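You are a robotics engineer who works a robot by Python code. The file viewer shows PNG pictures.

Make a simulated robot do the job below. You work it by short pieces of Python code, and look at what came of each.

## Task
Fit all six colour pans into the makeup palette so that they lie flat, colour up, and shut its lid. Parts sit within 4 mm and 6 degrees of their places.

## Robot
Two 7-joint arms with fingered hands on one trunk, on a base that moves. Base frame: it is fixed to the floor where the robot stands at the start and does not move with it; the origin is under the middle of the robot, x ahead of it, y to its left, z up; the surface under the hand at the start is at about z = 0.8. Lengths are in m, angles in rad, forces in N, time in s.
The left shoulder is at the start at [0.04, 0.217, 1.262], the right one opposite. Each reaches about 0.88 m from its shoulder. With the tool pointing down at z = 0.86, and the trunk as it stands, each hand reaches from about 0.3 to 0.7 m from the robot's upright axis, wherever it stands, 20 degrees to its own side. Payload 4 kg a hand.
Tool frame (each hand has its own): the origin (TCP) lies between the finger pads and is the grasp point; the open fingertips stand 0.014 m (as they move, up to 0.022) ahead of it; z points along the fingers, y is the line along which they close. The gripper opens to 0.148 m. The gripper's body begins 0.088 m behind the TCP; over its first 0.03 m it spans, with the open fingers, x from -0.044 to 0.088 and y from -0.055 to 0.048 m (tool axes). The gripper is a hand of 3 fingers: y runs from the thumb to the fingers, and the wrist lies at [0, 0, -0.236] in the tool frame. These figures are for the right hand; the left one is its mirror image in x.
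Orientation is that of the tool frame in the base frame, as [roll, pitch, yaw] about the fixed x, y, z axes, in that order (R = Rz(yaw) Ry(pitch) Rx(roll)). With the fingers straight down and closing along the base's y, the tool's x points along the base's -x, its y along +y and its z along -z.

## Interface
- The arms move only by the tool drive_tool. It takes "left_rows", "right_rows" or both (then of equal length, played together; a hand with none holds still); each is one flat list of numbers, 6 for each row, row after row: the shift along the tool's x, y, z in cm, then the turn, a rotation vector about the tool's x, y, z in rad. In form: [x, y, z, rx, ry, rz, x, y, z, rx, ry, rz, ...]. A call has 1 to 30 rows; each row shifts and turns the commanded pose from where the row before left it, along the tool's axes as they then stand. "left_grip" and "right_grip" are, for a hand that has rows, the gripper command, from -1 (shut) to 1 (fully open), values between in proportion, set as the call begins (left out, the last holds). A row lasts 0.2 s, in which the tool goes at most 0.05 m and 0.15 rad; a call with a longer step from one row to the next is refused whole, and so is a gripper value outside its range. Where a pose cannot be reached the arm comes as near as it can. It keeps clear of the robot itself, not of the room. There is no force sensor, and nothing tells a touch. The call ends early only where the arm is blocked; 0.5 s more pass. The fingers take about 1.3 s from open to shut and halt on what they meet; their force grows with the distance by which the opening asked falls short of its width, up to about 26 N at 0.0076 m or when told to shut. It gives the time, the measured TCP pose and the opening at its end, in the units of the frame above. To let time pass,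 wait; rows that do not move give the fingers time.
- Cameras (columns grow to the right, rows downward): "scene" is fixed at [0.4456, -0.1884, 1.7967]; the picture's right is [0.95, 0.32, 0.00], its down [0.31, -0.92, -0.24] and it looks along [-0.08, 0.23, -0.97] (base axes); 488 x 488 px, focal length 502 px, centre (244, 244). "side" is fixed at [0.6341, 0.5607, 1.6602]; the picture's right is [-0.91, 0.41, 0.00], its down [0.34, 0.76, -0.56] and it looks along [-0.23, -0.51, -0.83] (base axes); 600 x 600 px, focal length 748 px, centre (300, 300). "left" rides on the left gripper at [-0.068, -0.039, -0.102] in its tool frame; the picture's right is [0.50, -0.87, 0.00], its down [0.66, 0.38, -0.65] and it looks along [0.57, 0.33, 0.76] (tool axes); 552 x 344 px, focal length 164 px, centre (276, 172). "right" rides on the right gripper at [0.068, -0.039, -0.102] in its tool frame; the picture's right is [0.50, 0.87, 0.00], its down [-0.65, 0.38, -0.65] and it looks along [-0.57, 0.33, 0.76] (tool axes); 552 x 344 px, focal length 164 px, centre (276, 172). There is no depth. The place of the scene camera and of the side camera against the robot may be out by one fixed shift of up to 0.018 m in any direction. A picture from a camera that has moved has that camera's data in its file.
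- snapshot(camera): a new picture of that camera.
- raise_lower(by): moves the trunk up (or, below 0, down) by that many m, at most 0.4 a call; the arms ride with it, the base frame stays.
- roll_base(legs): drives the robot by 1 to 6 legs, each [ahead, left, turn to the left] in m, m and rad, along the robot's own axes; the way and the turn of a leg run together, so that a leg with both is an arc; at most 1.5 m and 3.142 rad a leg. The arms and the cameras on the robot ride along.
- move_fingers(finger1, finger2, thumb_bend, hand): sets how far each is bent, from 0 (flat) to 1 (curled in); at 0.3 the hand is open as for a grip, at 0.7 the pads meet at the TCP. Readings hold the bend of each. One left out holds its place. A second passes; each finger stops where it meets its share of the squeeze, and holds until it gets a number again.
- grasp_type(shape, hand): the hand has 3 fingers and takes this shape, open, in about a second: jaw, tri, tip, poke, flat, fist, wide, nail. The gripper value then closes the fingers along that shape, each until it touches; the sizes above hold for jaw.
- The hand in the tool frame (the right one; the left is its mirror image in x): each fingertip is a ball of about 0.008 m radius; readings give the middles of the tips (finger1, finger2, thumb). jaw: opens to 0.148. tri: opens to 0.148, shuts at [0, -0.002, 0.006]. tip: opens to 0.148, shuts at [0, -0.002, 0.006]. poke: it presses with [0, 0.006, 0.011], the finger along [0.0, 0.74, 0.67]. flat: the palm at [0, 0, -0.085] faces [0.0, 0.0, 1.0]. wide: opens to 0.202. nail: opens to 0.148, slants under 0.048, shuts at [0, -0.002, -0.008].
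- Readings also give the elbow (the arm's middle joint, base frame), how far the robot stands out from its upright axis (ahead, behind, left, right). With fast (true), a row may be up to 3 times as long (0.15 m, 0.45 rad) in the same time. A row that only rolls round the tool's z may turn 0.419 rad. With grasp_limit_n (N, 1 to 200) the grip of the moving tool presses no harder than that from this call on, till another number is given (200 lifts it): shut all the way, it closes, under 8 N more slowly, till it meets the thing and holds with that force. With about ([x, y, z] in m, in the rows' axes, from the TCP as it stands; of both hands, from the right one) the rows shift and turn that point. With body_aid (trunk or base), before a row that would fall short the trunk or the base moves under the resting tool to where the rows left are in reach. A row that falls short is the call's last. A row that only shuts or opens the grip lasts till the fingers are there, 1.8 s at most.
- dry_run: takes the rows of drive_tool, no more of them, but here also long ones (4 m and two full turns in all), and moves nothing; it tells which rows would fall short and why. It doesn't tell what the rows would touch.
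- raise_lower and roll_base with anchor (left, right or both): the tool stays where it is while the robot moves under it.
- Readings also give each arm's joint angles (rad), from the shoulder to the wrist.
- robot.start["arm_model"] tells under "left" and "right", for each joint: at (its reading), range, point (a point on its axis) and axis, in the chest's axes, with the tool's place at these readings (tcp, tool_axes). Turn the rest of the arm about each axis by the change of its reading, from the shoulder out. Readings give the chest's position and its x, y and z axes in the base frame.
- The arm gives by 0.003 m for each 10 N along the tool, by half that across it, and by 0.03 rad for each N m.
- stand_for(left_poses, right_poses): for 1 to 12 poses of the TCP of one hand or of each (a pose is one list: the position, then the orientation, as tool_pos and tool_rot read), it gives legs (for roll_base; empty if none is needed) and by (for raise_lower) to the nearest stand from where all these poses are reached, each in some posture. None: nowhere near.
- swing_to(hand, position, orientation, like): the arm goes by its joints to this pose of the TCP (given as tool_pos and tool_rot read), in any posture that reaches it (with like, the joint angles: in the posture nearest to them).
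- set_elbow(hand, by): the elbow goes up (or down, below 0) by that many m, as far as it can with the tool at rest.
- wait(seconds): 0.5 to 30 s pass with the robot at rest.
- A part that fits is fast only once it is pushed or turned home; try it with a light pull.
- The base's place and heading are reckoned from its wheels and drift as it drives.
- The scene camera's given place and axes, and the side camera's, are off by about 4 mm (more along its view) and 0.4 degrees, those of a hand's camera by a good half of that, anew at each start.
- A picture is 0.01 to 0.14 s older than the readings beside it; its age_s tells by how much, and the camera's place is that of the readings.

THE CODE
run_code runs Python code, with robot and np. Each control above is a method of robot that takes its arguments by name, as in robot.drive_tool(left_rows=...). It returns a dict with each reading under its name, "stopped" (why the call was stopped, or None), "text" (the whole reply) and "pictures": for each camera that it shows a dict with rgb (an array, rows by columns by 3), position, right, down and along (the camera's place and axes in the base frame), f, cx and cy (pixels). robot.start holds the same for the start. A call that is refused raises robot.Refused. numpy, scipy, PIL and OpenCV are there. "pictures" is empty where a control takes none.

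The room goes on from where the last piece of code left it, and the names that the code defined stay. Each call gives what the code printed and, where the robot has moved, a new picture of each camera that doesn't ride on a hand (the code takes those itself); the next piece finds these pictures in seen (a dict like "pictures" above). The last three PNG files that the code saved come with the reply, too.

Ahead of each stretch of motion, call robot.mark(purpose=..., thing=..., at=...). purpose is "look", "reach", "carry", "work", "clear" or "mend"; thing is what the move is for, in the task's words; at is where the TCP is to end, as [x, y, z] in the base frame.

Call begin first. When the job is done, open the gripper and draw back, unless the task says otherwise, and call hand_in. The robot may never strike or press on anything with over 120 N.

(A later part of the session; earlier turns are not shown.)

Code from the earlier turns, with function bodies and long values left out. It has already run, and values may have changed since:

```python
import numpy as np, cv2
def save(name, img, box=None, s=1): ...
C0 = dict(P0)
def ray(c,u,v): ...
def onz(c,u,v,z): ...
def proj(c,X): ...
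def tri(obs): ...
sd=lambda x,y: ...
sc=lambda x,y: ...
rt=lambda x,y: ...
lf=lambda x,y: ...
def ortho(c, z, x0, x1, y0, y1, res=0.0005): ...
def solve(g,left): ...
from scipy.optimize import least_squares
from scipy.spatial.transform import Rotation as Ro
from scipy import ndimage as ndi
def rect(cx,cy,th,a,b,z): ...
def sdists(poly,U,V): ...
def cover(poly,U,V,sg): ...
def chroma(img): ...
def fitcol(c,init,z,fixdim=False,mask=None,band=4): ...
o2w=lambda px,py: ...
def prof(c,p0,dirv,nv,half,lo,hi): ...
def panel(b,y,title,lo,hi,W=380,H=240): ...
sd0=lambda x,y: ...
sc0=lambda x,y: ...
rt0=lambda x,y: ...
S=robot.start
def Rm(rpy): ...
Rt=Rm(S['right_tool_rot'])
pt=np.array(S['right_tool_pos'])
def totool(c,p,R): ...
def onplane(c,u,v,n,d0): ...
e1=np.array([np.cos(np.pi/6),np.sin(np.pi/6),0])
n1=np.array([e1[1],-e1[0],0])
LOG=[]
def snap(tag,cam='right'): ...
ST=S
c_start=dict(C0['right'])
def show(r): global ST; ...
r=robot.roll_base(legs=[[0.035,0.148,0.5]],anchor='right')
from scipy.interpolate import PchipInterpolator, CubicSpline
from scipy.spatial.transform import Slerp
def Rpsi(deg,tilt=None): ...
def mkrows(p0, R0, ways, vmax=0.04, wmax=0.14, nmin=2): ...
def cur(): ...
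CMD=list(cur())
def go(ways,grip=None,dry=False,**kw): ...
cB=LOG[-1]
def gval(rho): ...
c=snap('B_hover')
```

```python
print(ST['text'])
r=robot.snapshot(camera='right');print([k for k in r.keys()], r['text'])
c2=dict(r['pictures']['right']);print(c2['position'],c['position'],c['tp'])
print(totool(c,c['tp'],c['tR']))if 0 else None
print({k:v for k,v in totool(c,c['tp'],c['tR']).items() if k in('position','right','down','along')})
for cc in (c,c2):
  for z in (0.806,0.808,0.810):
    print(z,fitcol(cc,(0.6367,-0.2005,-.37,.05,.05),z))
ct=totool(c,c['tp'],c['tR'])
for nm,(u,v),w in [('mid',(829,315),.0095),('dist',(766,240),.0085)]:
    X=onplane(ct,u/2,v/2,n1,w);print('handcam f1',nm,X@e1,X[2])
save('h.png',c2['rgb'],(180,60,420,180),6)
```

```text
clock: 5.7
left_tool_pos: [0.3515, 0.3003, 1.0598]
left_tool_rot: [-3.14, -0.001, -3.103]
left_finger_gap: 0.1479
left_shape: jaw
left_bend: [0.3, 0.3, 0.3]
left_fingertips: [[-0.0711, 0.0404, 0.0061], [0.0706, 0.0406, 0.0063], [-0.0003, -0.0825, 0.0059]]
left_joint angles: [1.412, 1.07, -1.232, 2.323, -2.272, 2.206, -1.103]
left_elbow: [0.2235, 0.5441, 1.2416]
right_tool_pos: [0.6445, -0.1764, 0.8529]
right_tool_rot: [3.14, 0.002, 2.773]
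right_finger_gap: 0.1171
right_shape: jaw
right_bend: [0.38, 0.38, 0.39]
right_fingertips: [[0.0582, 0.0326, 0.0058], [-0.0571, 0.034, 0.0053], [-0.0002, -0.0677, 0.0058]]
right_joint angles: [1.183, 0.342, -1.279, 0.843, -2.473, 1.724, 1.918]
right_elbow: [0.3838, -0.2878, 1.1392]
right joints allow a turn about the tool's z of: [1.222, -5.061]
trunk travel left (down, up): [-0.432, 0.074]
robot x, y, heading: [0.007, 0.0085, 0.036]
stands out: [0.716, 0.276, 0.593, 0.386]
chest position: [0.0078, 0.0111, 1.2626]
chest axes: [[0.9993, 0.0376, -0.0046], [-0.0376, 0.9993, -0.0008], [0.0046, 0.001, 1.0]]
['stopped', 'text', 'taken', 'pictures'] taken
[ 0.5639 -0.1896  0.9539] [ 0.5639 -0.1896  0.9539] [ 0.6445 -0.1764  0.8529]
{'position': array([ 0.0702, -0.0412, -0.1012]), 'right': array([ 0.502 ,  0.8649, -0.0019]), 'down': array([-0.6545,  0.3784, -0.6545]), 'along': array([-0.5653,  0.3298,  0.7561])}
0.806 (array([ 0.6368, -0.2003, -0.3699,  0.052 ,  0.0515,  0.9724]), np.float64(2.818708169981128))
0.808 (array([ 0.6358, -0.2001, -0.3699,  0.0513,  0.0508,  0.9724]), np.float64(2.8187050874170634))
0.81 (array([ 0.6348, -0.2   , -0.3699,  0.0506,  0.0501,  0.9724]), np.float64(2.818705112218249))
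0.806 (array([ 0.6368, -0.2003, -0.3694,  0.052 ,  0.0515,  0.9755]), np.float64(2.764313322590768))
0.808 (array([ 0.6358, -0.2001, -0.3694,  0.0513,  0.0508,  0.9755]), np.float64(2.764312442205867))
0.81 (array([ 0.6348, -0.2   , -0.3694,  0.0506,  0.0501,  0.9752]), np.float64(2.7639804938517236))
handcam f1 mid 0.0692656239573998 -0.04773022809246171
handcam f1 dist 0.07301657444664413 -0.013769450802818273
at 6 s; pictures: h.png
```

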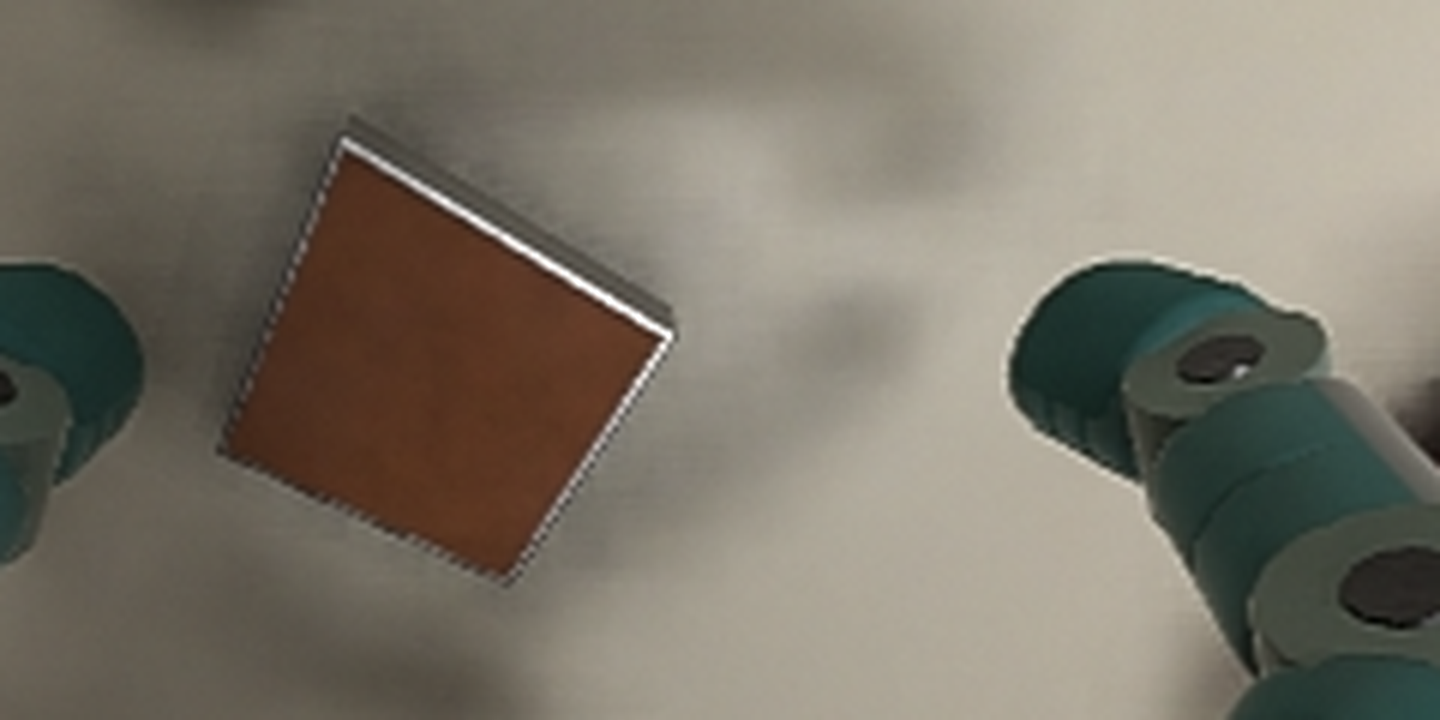

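```python
def bend(rho): return float(0.3+(0.0823-rho)/0.18575)
r=robot.move_fingers(finger1=bend(0.020),finger2=bend(0.020),hand='right');show(r)
print(r['right_fingertips'])
c=snap('B_hover2')
print(c['position'],{k:v for k,v in totool(c,c['tp'],c['tR']).items() if k in('position','right','down','along')})
print(fitcol(c,(0.6367,-0.2005,-.37,.05,.05),0.81))
save('h.png',c['rgb'],s=2)
```

```text
t 7.9 stopped None pos [ 0.6429 -0.1754  0.8531] psi 68.88 z axis [ 0.002  -0.0003 -1.    ]
  bend [0.54, 0.54, 0.41] gap 0.0768 rho [37.1732 37.3363 68.1089] z [6.6 8.  6.2]
  q [1.185, 0.34, -1.279, 0.843, -2.473, 1.726, 1.918] elbow [0.3855, -0.2855, 1.1402] chest z 1.2626
[[0.0323, 0.0184, 0.0066], [-0.0326, 0.0182, 0.008], [-0.0011, -0.0681, 0.0062]]
[ 0.5648 -0.1893  0.9551] {'position': array([ 0.0676, -0.0411, -0.1022]), 'right': array([ 0.503 ,  0.8643, -0.0026]), 'down': array([-0.6552,  0.3793, -0.6532]), 'along': array([-0.5637,  0.3304,  0.7571])}
(array([ 0.6358, -0.2004, -0.3673,  0.0507,  0.0502,  1.0062]), np.float64(2.5297495080482983))
at 8 s; pictures: scene, side, h.png
```

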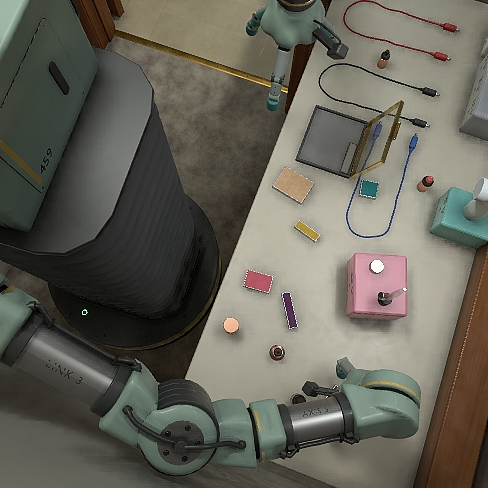

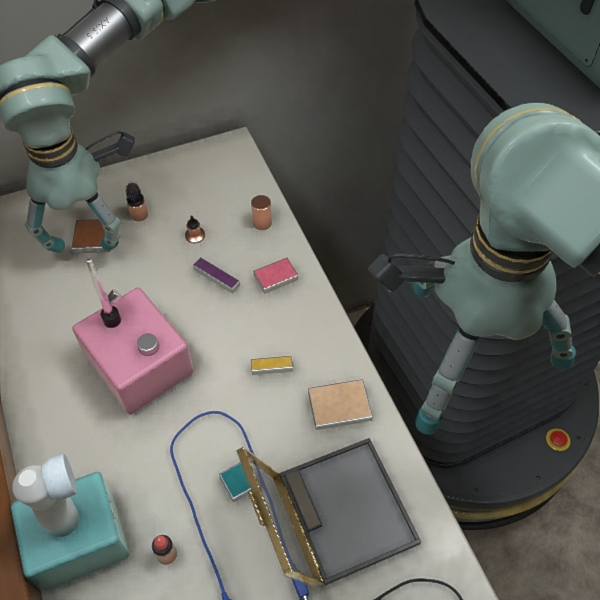

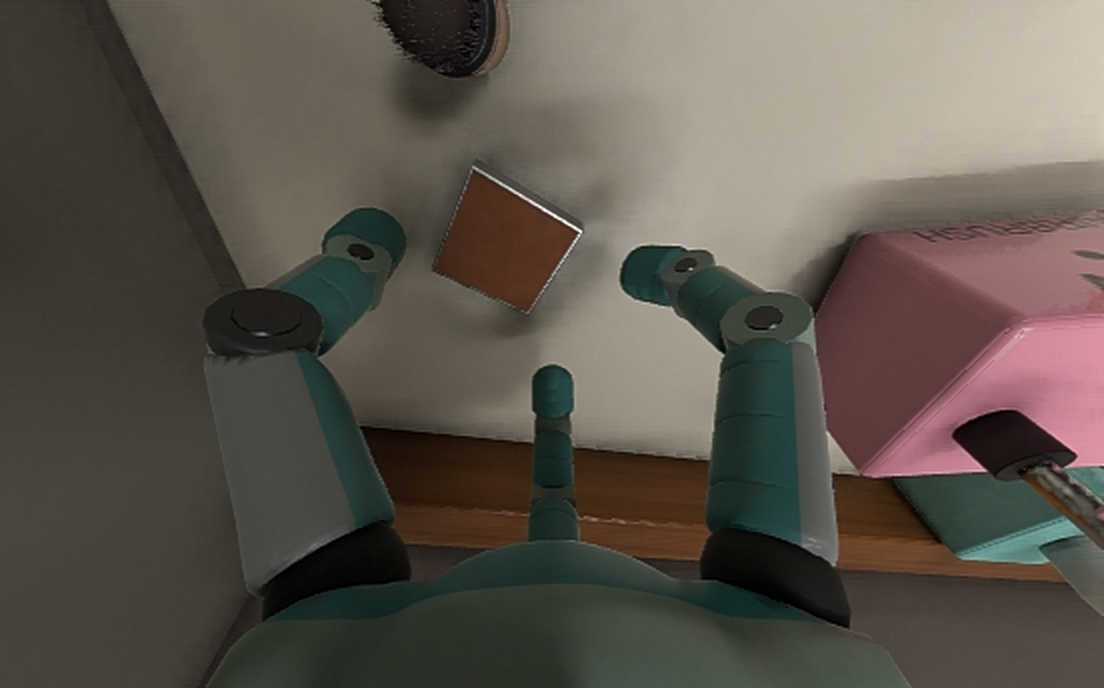

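```python
print(ST['text'])
r=robot.wait(seconds=0.5);show(r)
print(r['right_fingertips'])
c=snap('B_hover3')
print(c['position'],{k:v for k,v in totool(c,c['tp'],c['tR']).items() if k in('position','right','down','along')})
print(fitcol(c,(0.6367,-0.2005,-.37,.05,.05),0.81))
save('h.png',c['rgb'],s=2)
```

```text
clock: 7.9
left_tool_pos: [0.3516, 0.3002, 1.0598]
left_tool_rot: [-3.139, -0.002, -3.104]
left_finger_gap: 0.1479
left_shape: jaw
left_bend: [0.3, 0.3, 0.3]
left_fingertips: [[-0.0711, 0.0404, 0.0061], [0.0706, 0.0406, 0.0063], [-0.0003, -0.0825, 0.0059]]
left_joint angles: [1.412, 1.07, -1.232, 2.323, -2.272, 2.206, -1.103]
left_elbow: [0.2235, 0.5441, 1.2416]
right_tool_pos: [0.6429, -0.1754, 0.8531]
right_tool_rot: [-3.142, 0.002, 2.773]
right_finger_gap: 0.0768
right_shape: fingers
right_bend: [0.54, 0.54, 0.41]
right_fingertips: [[0.0323, 0.0184, 0.0066], [-0.0326, 0.0182, 0.008], [-0.0011, -0.0681, 0.0062]]
right_joint angles: [1.185, 0.34, -1.279, 0.843, -2.473, 1.726, 1.918]
right_elbow: [0.3855, -0.2855, 1.1402]
trunk travel left (down, up): [-0.432, 0.074]
robot x, y, heading: [0.0069, 0.0085, 0.036]
stands out: [0.705, 0.276, 0.593, 0.385]
chest position: [0.0079, 0.0111, 1.2626]
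chest axes: [[0.9993, 0.0375, -0.0046], [-0.0375, 0.9993, -0.0008], [0.0046, 0.001, 1.0]]
t 8.4 stopped None pos [ 0.6429 -0.1754  0.8532] psi 68.88 z axis [ 0.0024  0.0008 -1.    ]
  bend [0.57, 0.57, 0.41] gap 0.0729 rho [32.3359 31.8818 68.1089] z [5.8 6.4 6.2]
  q [1.185, 0.34, -1.279, 0.843, -2.473, 1.726, 1.918] elbow [0.3855, -0.2855, 1.1402] chest z 1.2626
[[0.0281, 0.016, 0.0058], [-0.0274, 0.0163, 0.0064], [-0.0011, -0.0681, 0.0062]]
[ 0.5648 -0.1893  0.9552] {'position': array([ 0.0676, -0.0409, -0.1022]), 'right': array([ 0.503 ,  0.8643, -0.0016]), 'down': array([-0.6551,  0.38  , -0.653 ]), 'along': array([-0.5638,  0.3296,  0.7574])}
(array([ 0.6358, -0.2005, -0.3706,  0.0507,  0.0502,  0.9994]), np.float64(2.5459293974537904))
at 8 s; pictures: scene, side, h.png
```

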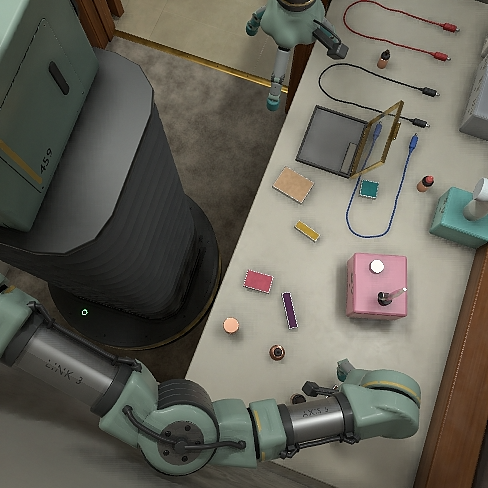

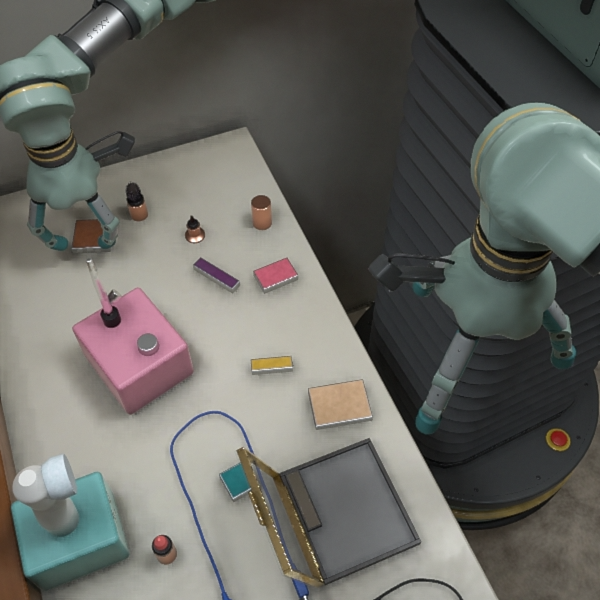

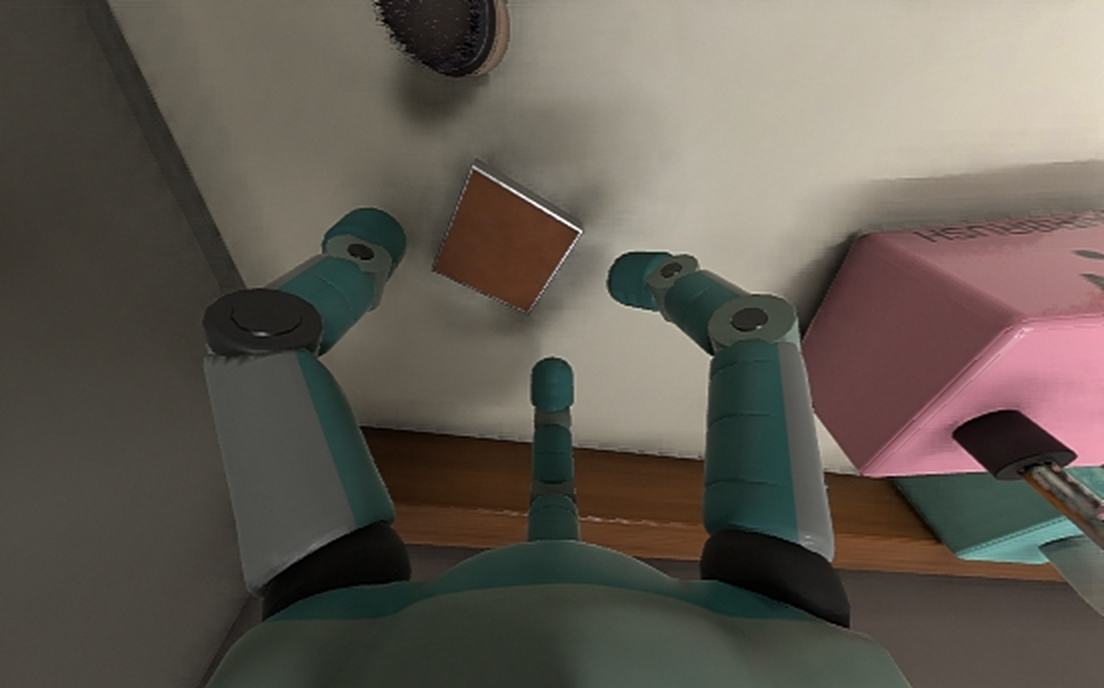

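```python
def rel(d_tool=(0,0,0),d_base=(0,0,0),dpsi=0):
    R=Ro.from_rotvec([0,0,np.radians(dpsi)]).as_matrix()@CMD[1]
    return (CMD[0]+CMD[1]@np.array(d_tool,float)+np.array(d_base,float),R)
go([rel((0.0023,0.004,0.012)),rel((0.0023,0.004,0.0345))],vmax=0.007,grasp_limit_n=8)
print(ST['right_fingertips'])
c=snap('B_low')
print(c['position'],{k:v for k,v in totool(c,c['tp'],c['tR']).items() if k in('position',)})
save('h.png',c['rgb'],(156,50,396,200),6)
```

```text
t 10.3 stopped None pos [ 0.642  -0.1697  0.8169] psi 68.88 z axis [ 0.0024  0.0008 -1.    ]
  bend [0.63, 0.63, 0.41] gap 0.0652 rho [20.4941 20.4    68.1089] z [5.1 6.2 6.2]
  q [1.14, 0.284, -1.265, 0.733, -2.468, 1.642, 1.906] elbow [0.3824, -0.2663, 1.1208] chest z 1.2626
  rows 7 err mm [-0.2022 -0.761   1.4   ] rot deg [ 0.0437 -0.1398  0.0813]
[[0.0176, 0.0105, 0.0051], [-0.018, 0.0096, 0.0062], [-0.0011, -0.0681, 0.0062]]
[ 0.5636 -0.182   0.919 ] {'position': array([ 0.0685, -0.0396, -0.1023])}
at 10 s; pictures: scene, side, h.png
```

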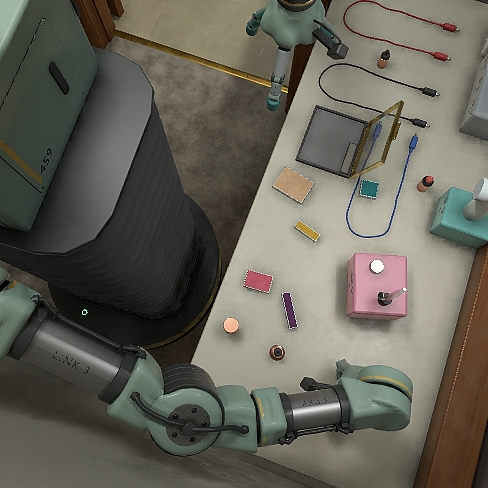

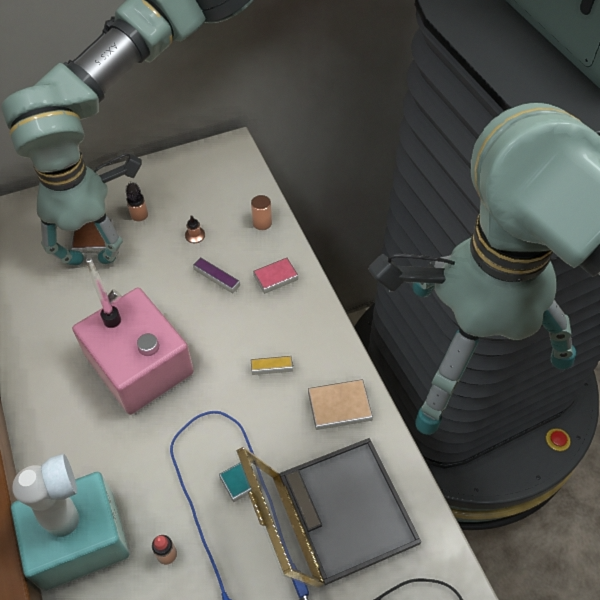

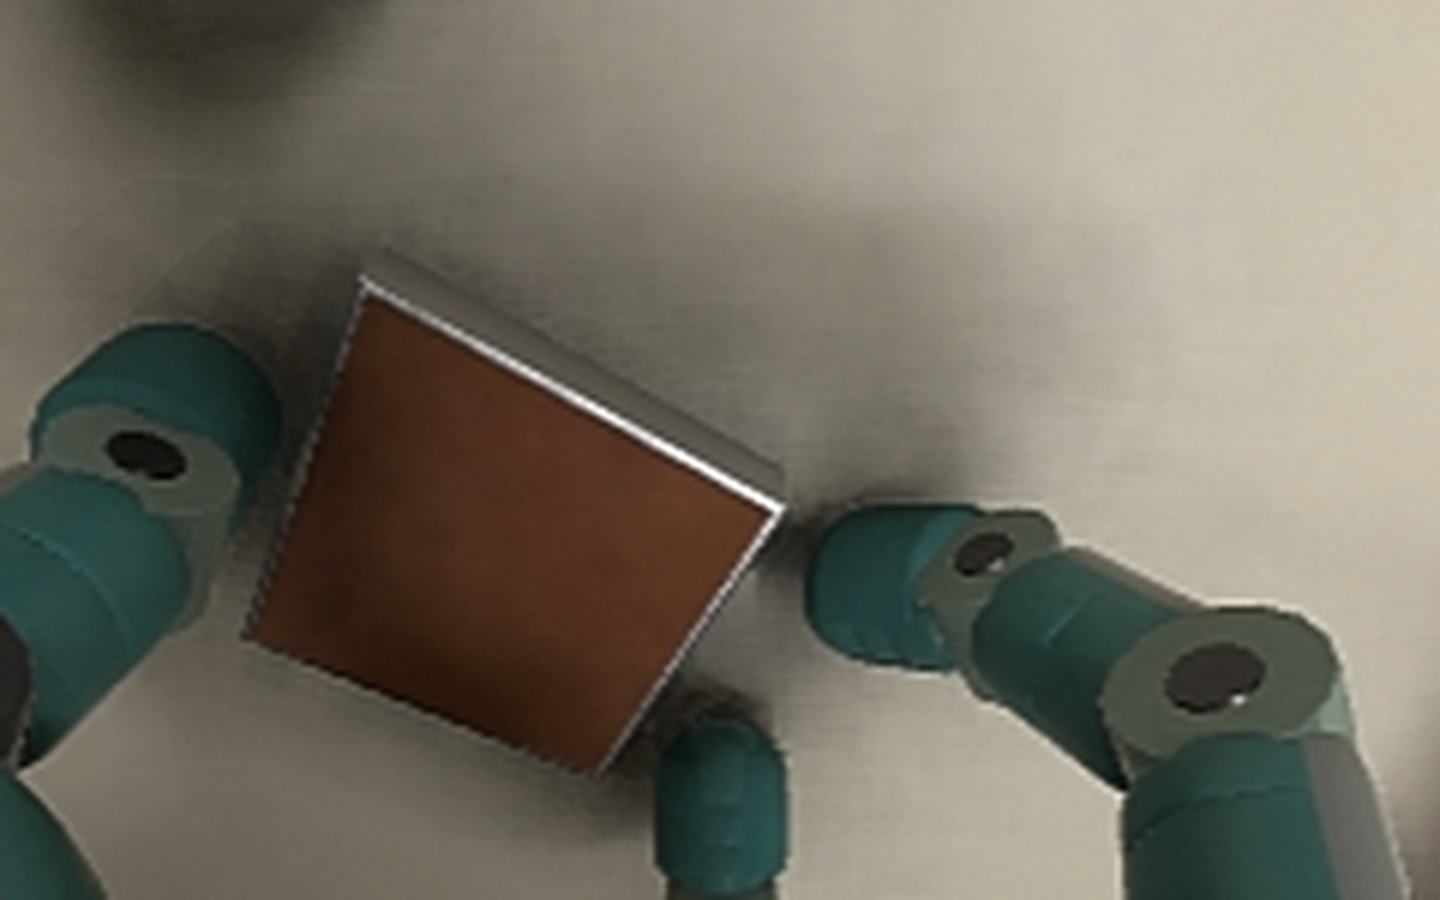

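```python
# nominal hand camera in the tool frame
_a=np.radians(-30);_er=np.array([np.cos(_a),np.sin(_a),0]);_pit=np.arctan2(0.654,0.7565)
MOUNT=dict(position=_er*0.0788+np.array([0,0,-0.1023]),right=np.array([0.5,0.8660,0]),
           along=-_er*np.sin(_pit)+np.array([0,0,np.cos(_pit)]),down=-_er*np.cos(_pit)-np.array([0,0,np.sin(_pit)]),f=164.0,cx=276.0,cy=172.0)
def camtool(c):
    d=dict(MOUNT);d['rgb']=c['rgb'];return d
def tcp_from_cam(c):
    Rc=np.stack([c['right'],c['down'],c['along']],1);U_,_,Vt=np.linalg.svd(Rc);Rc=U_@Vt
    Rn=np.stack([MOUNT['right'],MOUNT['down'],MOUNT['along']],1)
    R=Rc@Rn.T;return np.array(c['position'])-R@MOUNT['position'],R
def samp(im,uv): return ndi.map_coordinates(im,[uv[...,1]-0.5,uv[...,0]-0.5],order=1,mode='nearest')
def fingermask(c,grow=2):
    f=c['rgb'].astype(float);r_,g_,b_=f[...,0],f[...,1],f[...,2]
    m=(g_-r_>0.18*g_+4)&(b_-r_>0.10*g_)
    return ndi.binary_dilation(ndi.binary_opening(m,iterations=1),iterations=grow)
def colour_edges(c,poly3,hw=4.0,mask=None,trim=0.12,skip=()):
    # sub-pixel points on the colour/rim border, from the chroma channel
    ch=chroma(c['rgb']);uv=proj(c,poly3);cen=uv.mean(0);H,W=ch.shape[:2]
    out=[]
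    for i in range(4):
        if i in skip: continue
        a,b=poly3[i],poly3[(i+1)%4];L=np.linalg.norm(uv[i]-uv[(i+1)%4]);n=max(3,int(L*(1-2*trim)/1.5))
        e=(uv[(i+1)%4]-uv[i])/L;nv=np.array([-e[1],e[0]]);nv*=np.sign(nv@(uv[i]-cen))
        for t in np.linspace(trim,1-trim,n):
            p=proj(c,a+(b-a)*t);s=np.arange(-hw,hw+.01,0.25);q=p+s[:,None]*nv
            if q.min()<1 or q[:,0].max()>W-1 or q[:,1].max()>H-1: continue
            if mask is not None and samp(mask.astype(float),q).max()>0.3: continue
            y=np.stack([samp(ch[...,0],q),samp(ch[...,1],q)],1)
            i0,o0=y[:4].mean(0),y[-4:].mean(0);d=i0-o0
            if np.linalg.norm(d)<8: continue
            g=(y-o0)@d/(d@d)
            out.append((i,*(p+nv*(-hw+np.trapezoid(np.clip(g,-.15,1.15),s))),np.linalg.norm(d)))
    return np.array(out)
def line_res(c,A,B,pts):
    a,b=proj(c,A),proj(c,B);e=b-a;e=e/np.linalg.norm(e,axis=-1,keepdims=True)
    return (pts[:,0]-a[...,0])*e[...,1]-(pts[:,1]-a[...,1])*e[...,0]
DIM={'T':(.072,.054),'B':(.054,.054),'K':(.054,.036),'G':(.036,.036),'P':(.072,.018),'Y':(.054,.018)}
INSET=0.0019
def panpoly(k,p,inset=None,dz=0):
    i=INSET if inset is None else inset
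    q=rect(0,0,0,DIM[k][0]-2*i,DIM[k][1]-2*i,dz)
    R=Ro.from_rotvec([p[4],p[5],0]).as_matrix()@Ro.from_rotvec([0,0,p[3]]).as_matrix()
    return q@R.T+np.array(p[:3])
def fitpan(c,k,p0,free=(0,1,2,3),mask=None,hw=4.0,skip=(),verbose=True):
    p=np.array(list(p0)+[0]*(6-len(p0)),float);free=list(free)
    for it,h in enumerate([hw*1.6,hw,hw,hw]):
        if k in'PY': h=min(h,0.42*np.linalg.norm(np.diff(proj(c,panpoly(k,p))[[0,3]],axis=0))+0.5)
        E=colour_edges(c,panpoly(k,p),h,mask,skip=skip);idx=E[:,0].astype(int)
        def res(x):
            q=p.copy();q[free]=x;Q=panpoly(k,q);return line_res(c,Q[idx],Q[(idx+1)%4],E[:,1:3])
        r=least_squares(res,p[free],x_scale=np.array([1e-3]*3+[.02]*3)[free],loss='soft_l1',f_scale=0.3);p[free]=r.x
    if verbose: print(k,'xyz mm',np.round(p[:3]*1000,2),'yaw,tx,ty deg',np.round(np.degrees(p[3:]),2),'n',np.bincount(idx,minlength=4),'rms px %.2f'%np.sqrt(np.mean(r.fun**2)))
    return p
def find(tag): return [x for x in LOG if x['tag']==tag][-1]
for tag,i in [('B_hover',(-.002,-.024,.041,0)),('B_hover3',(-.002,-.024,.041,0)),('B_low',(-.002,-.031,.006,0))]:
    cc=find(tag);m=fingermask(cc);print(tag,tcp_from_cam(cc)[0],cc['tp'])
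    fitpan(camtool(cc),'B',i,mask=m);fitpan(camtool(cc),'B',i,free=range(6),mask=m);fitpan(cc,'B',(.635,-.2,.811,-.37),mask=m)
fitpan(find('afterbase'),'B',(.6367,-.2,.808,-.37));
```

```text
B_hover [ 0.642  -0.177   0.8519] [ 0.6445 -0.1764  0.8529]
B xyz mm [ -1.5  -24.43  41.92] yaw,tx,ty deg [0.43 0.   0.  ] n [23 25 26 30] rms px 0.14
B xyz mm [ -1.59 -24.41  42.11] yaw,tx,ty deg [ 0.48  0.24 -0.4 ] n [23 25 26 30] rms px 0.13
B xyz mm [ 634.76 -200.18  809.92] yaw,tx,ty deg [-21.46   0.     0.  ] n [23 30 26 25] rms px 0.14
B_hover3 [ 0.6427 -0.1766  0.853 ] [ 0.6429 -0.1754  0.8532]
B xyz mm [ -1.89 -25.05  42.69] yaw,tx,ty deg [0.45 0.   0.  ] n [23 25 26 30] rms px 0.15
B xyz mm [ -1.91 -25.01  42.73] yaw,tx,ty deg [ 0.56  0.57 -0.24] n [23 25 26 30] rms px 0.14
B xyz mm [ 635.55 -200.61  810.27] yaw,tx,ty deg [-21.39   0.     0.  ] n [23 30 26 25] rms px 0.15
B_low [ 0.6414 -0.1694  0.8167] [ 0.642  -0.1697  0.8169]
B xyz mm [ -4.58 -30.03   6.46] yaw,tx,ty deg [0.45 0.   0.  ] n [26 30 29 38] rms px 0.20
B xyz mm [ -4.63 -29.98   6.53] yaw,tx,ty deg [ 0.58  0.51 -0.23] n [26 30 30 38] rms px 0.18
B xyz mm [ 634.9  -199.06  810.11] yaw,tx,ty deg [-21.44   0.     0.  ] n [26 38 29 30] rms px 0.19
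B xyz mm [ 636.98 -200.85  806.87] yaw,tx,ty deg [-21.15   0.     0.  ] n [14 20 15 18] rms px 0.10
at 10 s; pictures: none, as the robot has not moved
```

```python
go([rel((0,0,0.0045))],nmin=3)
print(ST['right_fingertips'])
c=snap('B_touch');m=fingermask(c);print(tcp_from_cam(c)[0])
fitpan(camtool(c),'B',(-.0046,-.030,.003,0),mask=m)
a=find('B_low')['rgb'];b=c['rgb']
def shift(a,b,box):
    x0,y0,x1,y1=box
    A=cv2.cvtColor(a,cv2.COLOR_RGB2GRAY).astype(np.float32);B=cv2.cvtColor(b,cv2.COLOR_RGB2GRAY).astype(np.float32)
    w=np.array([[1,0,x0],[0,1,y0]],np.float32)
    cc,w=cv2.findTransformECC(A[y0:y1,x0:x1],B,w,cv2.MOTION_TRANSLATION,(3,100,1e-5),None,3)
    return np.round(w[:,2]-[x0,y0],2),round(cc,3)
print('thumb',shift(a,b,(168,116,194,136)),'f1',shift(a,b,(306,135,332,156)),'f2',shift(a,b,(266,180,288,208)))
save('h.png',np.vstack([a[60:200,156:396],b[60:200,156:396]]),None,5)
```

```text
t 11.4 stopped None pos [ 0.6422 -0.1695  0.8136] psi 68.88 z axis [ 0.0041  0.0023 -1.    ]
  bend [0.63, 0.63, 0.41] gap 0.0651 rho [19.7368 20.4    68.1089] z [5.7 6.2 6.2]
  q [1.136, 0.276, -1.262, 0.712, -2.466, 1.63, 1.899] elbow [0.382, -0.2647, 1.1221] chest z 1.2627
  rows 3 err mm [-0.0022 -0.561   2.6   ] rot deg [ 0.1299 -0.2346  0.0815]
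[[0.0173, 0.0095, 0.0057], [-0.018, 0.0096, 0.0062], [-0.0011, -0.0681, 0.0062]]
[ 0.6428 -0.1702  0.8147]
B xyz mm [ -3.88 -30.68   3.23] yaw,tx,ty deg [0.34 0.   0.  ] n [26 31 26 39] rms px 0.20
thumb (array([-0.09, -0.01]), 0.996) f1 (array([ 0.16, -0.46]), 0.968) f2 (array([-0.12, -0.4 ]), 0.982)
at 11 s; pictures: scene, side, h.png
```

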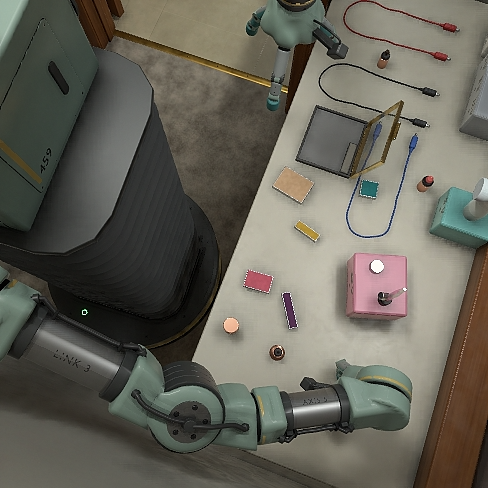

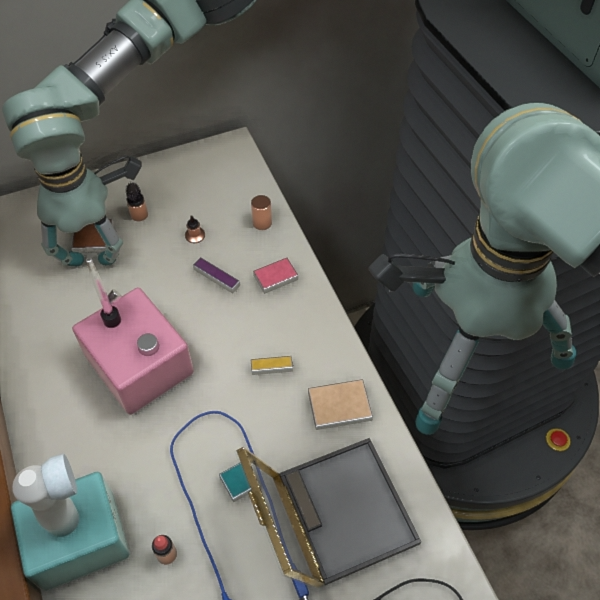

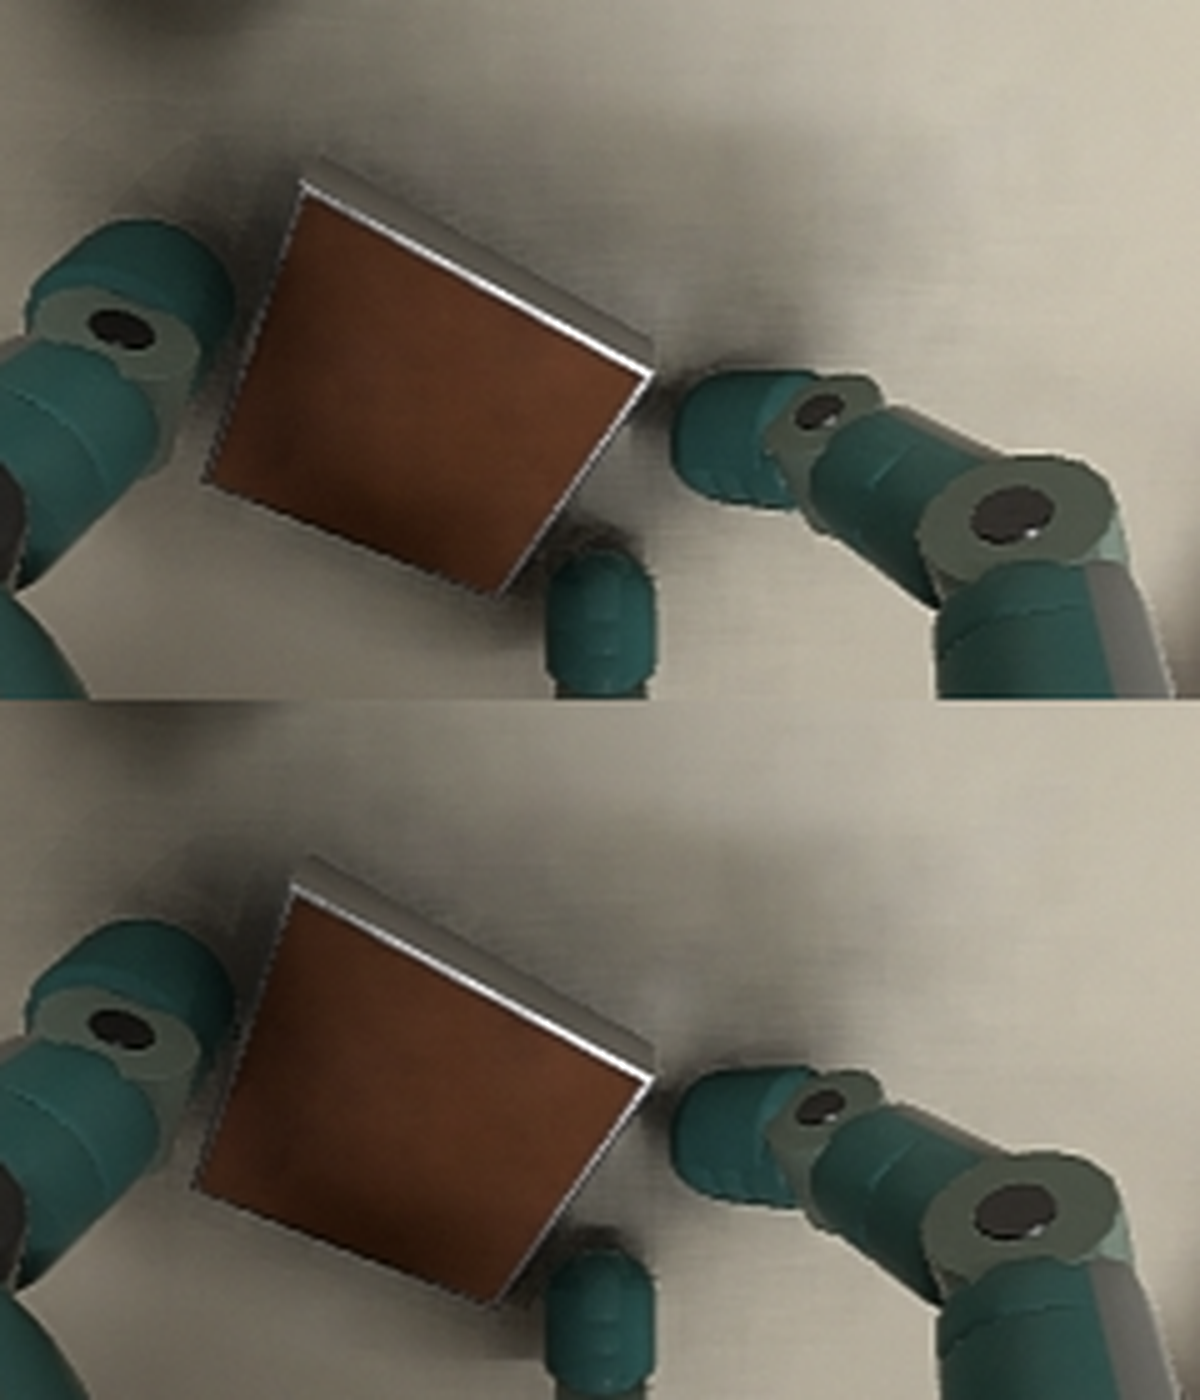

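```python
go([rel((0,-0.002,-0.004))],nmin=2)
c=snap('B_pre');m=fingermask(c)
p=fitpan(camtool(c),'B',(-.0046,-.028,.005,0),mask=m)
if 0.0045<p[2]<0.0066:
    r=robot.move_fingers(thumb_bend=0.50,hand='right');show(r);print(r['right_fingertips'])
    c=snap('B_grip');m=fingermask(c)
    p=fitpan(camtool(c),'B',(-.0046,-.025,.005,0),mask=m)
    p=fitpan(camtool(c),'B',p,free=range(6),mask=m)
save('h.png',c['rgb'],(156,50,396,200),6)
```

```text
t 12.5 stopped None pos [ 0.6419 -0.1703  0.8168] psi 68.88 z axis [ 0.002  -0.0003 -1.    ]
  bend [0.63, 0.63, 0.41] gap 0.0651 rho [20.7183 20.854  68.1089] z [7.3 7.5 6.2]
  q [1.138, 0.286, -1.265, 0.731, -2.468, 1.639, 1.904] elbow [0.383, -0.2672, 1.1214] chest z 1.2626
  rows 2 err mm [0.4211 0.5036 1.8   ] rot deg [-0.0196 -0.1153  0.0812]
B xyz mm [ -3.77 -28.4    5.26] yaw,tx,ty deg [0.4 0.  0. ] n [26 30 30 38] rms px 0.20
t 13.7 stopped None pos [ 0.6422 -0.1703  0.8173] psi 68.88 z axis [ 0.0034  0.0004 -1.    ]
  bend [0.62, 0.62, 0.47] gap 0.0523 rho [23.1458 22.0792 52.8001] z [6.5 7.3 7.1]
  q [1.14, 0.288, -1.265, 0.733, -2.468, 1.639, 1.904] elbow [0.3833, -0.2689, 1.1252] chest z 1.2626
[[0.0182, 0.0143, 0.0065], [-0.0182, 0.0125, 0.0073], [0.0001, -0.0528, 0.0071]]
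B xyz mm [ -4.5  -18.25   6.42] yaw,tx,ty deg [0.55 0.   0.  ] n [11 29 13 35] rms px 0.27
B xyz mm [ -3.71 -18.35   5.17] yaw,tx,ty deg [1.19 1.8  1.37] n [10 29 13 36] rms px 0.17
at 14 s; pictures: scene, side, h.png
```

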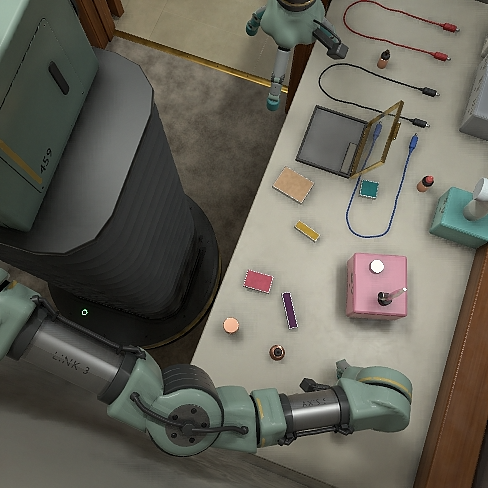

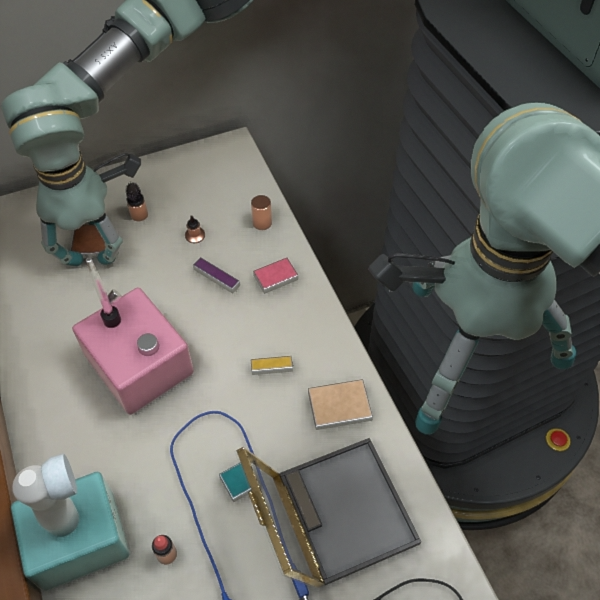

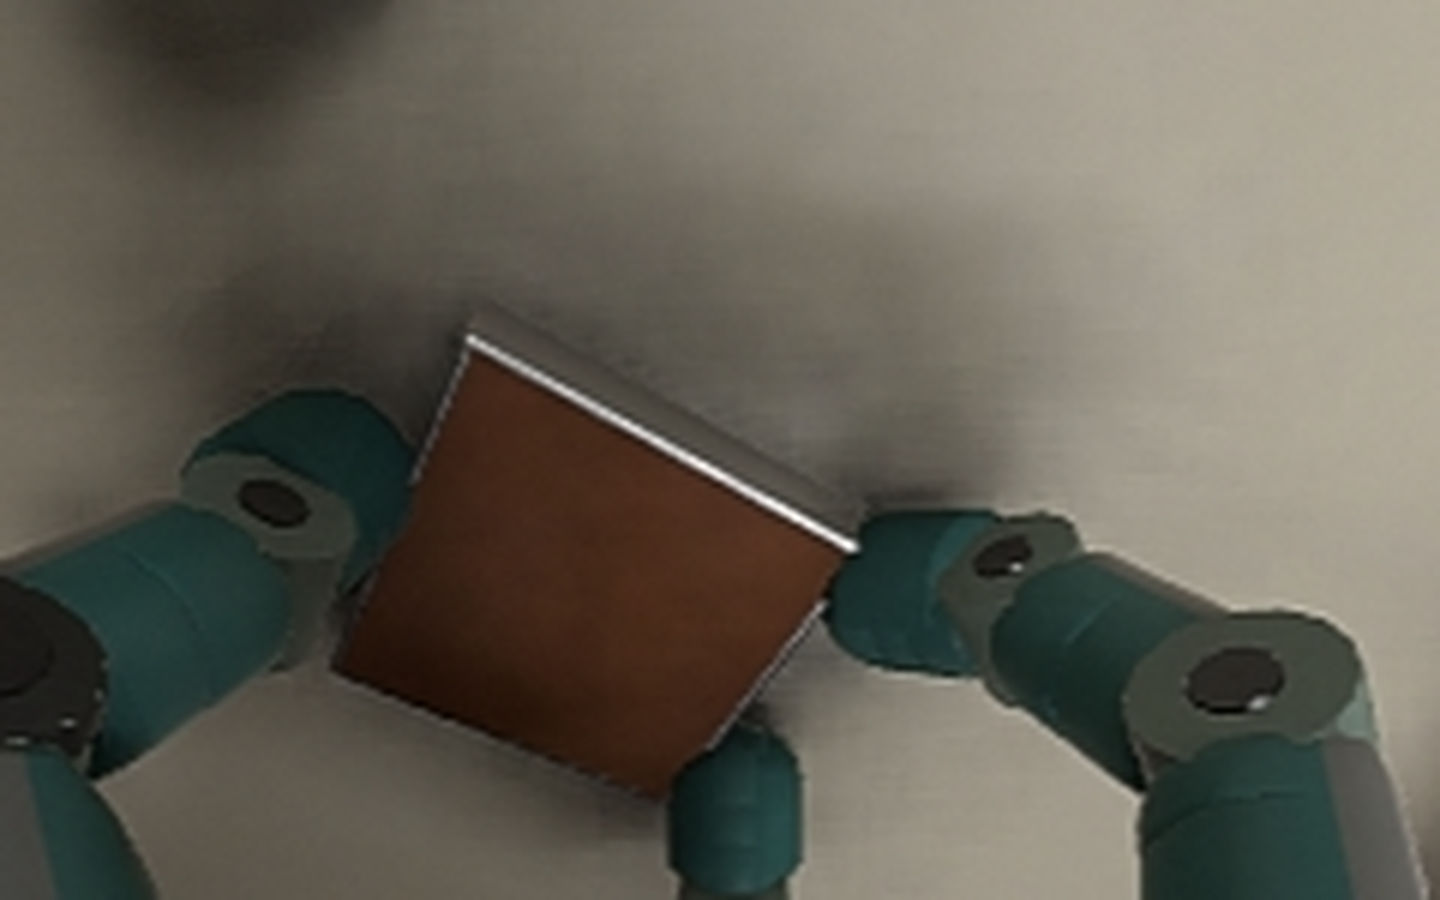

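```python
robot.mark(purpose='carry',thing='brown colour pan',at=[0.495,0.375,0.823])
go([(CMD[0]+[0,0,0.008],CMD[1],0.2),(CMD[0]+[0,0,0.085],CMD[1],0.7)],grasp_limit_n=4)
print(ST['right_fingertips'])
c=snap('B_lift');m=fingermask(c)
p=fitpan(camtool(c),'B',(-.004,-.020,.005,0),mask=m)
p=fitpan(camtool(c),'B',p,free=range(6),mask=m)
save('h.png',c['rgb'],(156,50,396,200),6)
```

```text
t 15.2 stopped stopped in row 5 (right hand): the arm was blocked; the commanded pose is now the measured one pos [ 0.6398 -0.1706  0.8613] psi 68.88 z axis [ 0.0024  0.0008 -1.    ]
  bend [0.63, 0.64, 0.49] gap 0.0465 rho [21.7451 20.0803 47.6038] z [6.  5.7 6.2]
  q [1.197, 0.353, -1.293, 0.887, -2.47, 1.747, 1.943] elbow [0.3849, -0.2891, 1.1438] chest z 1.2626
clock: 15.2
left_tool_pos: [0.3518, 0.3001, 1.0597]
left_tool_rot: [-3.14, -0.002, -3.105]
left_finger_gap: 0.1479
left_shape: jaw
left_bend: [0.3, 0.3, 0.3]
left_fingertips: [[-0.0711, 0.0404, 0.0061], [0.0706, 0.0406, 0.0063], [-0.0003, -0.0825, 0.0059]]
left_joint angles: [1.412, 1.07, -1.232, 2.323, -2.272, 2.206, -1.103]
left_elbow: [0.2235, 0.5441, 1.2416]
right_tool_pos: [0.6398, -0.1706, 0.8613]
right_tool_rot: [3.14, 0.002, 2.773]
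right_finger_gap: 0.0465
right_shape: fingers
right_bend: [0.63, 0.64, 0.49]
right_fingertips: [[0.0182, 0.0119, 0.006], [-0.0179, 0.0091, 0.0057], [-0.0006, -0.0476, 0.0062]]
right_joint angles: [1.197, 0.353, -1.293, 0.887, -2.47, 1.747, 1.943]
right_elbow: [0.3849, -0.2891, 1.1438]
right joints allow a turn about the tool's z of: [1.222, -5.061]
trunk travel left (down, up): [-0.433, 0.072]
robot x, y, heading: [0.0069, 0.0085, 0.035]
stands out: [0.693, 0.276, 0.593, 0.389]
chest position: [0.0079, 0.011, 1.2626]
chest axes: [[0.9993, 0.0374, -0.0047], [-0.0374, 0.9993, -0.0008], [0.0046, 0.001, 1.0]]
stopped in row 5 (right hand): the arm was blocked; the commanded pose is now the measured one
  rows 5 err mm [0. 0. 0.] rot deg [0. 0. 0.]
[[0.0182, 0.0119, 0.006], [-0.0179, 0.0091, 0.0057], [-0.0006, -0.0476, 0.0062]]
B xyz mm [-153.91   17.68  225.11] yaw,tx,ty deg [22.59  0.    0.  ] n [1 0 0 6] rms px 0.38
B xyz mm [  72.84 -120.8  -131.63] yaw,tx,ty deg [86.54 10.51 54.98] n [3 0 0 3] rms px 0.16
at 15 s; pictures: scene, side, h.png
```

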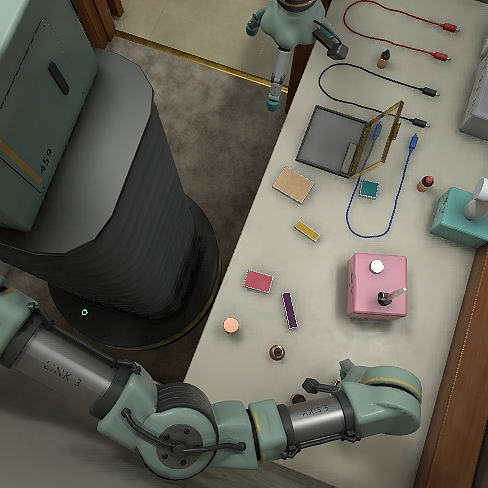

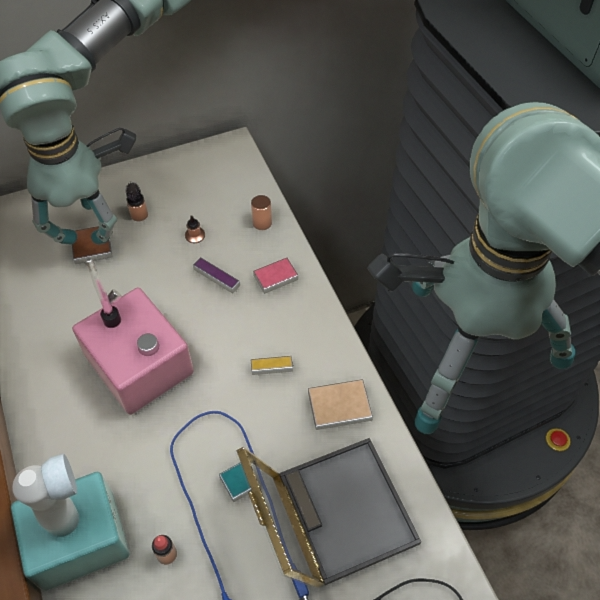

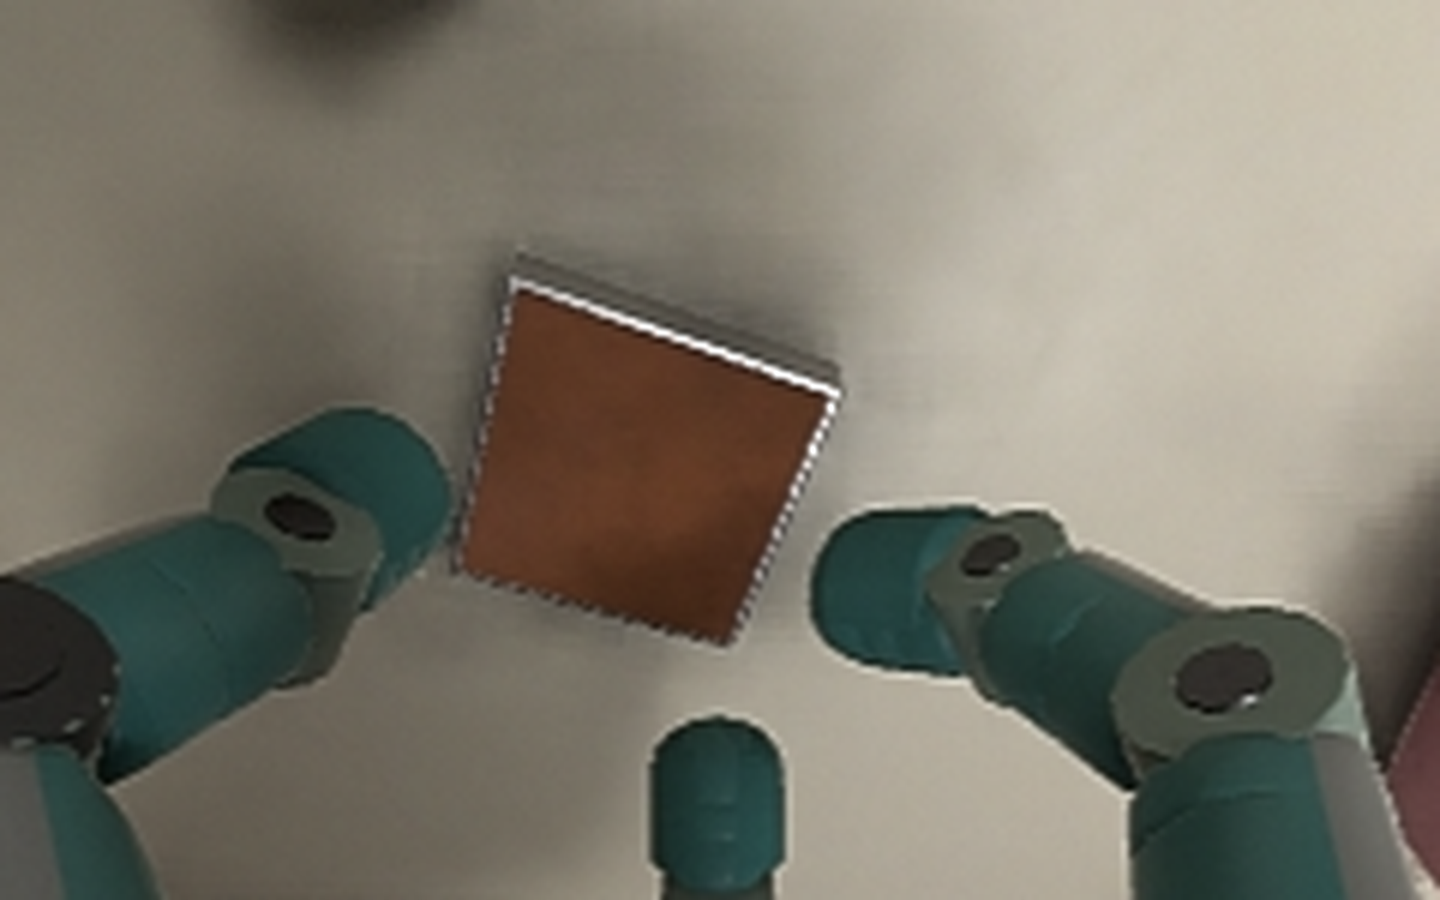

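```python
save('h.png',find('B_hover3')['rgb'],(0,0,280,344),4)
save('s.png',seen['scene']['rgb'],(0,240,300,488),5)
save('d.png',np.clip(seen['side']['rgb'].astype(float)*1.8,0,255).astype(np.uint8),(0,0,480,380),3)
cc=find('B_lift');m=fingermask(cc)
pB=fitpan(cc,'B',(.637,-.187,.8105,-.15),mask=m,hw=6);pB=fitpan(cc,'B',pB,mask=m)
```

```text
B xyz mm [ 642.73 -186.06  807.26] yaw,tx,ty deg [-10.05   0.     0.  ] n [21 27 14 22] rms px 0.23
B xyz mm [ 642.1  -186.06  808.65] yaw,tx,ty deg [-10.12   0.     0.  ] n [22 27 15 22] rms px 0.18
at 15 s; pictures: h.png, s.png, d.png
```

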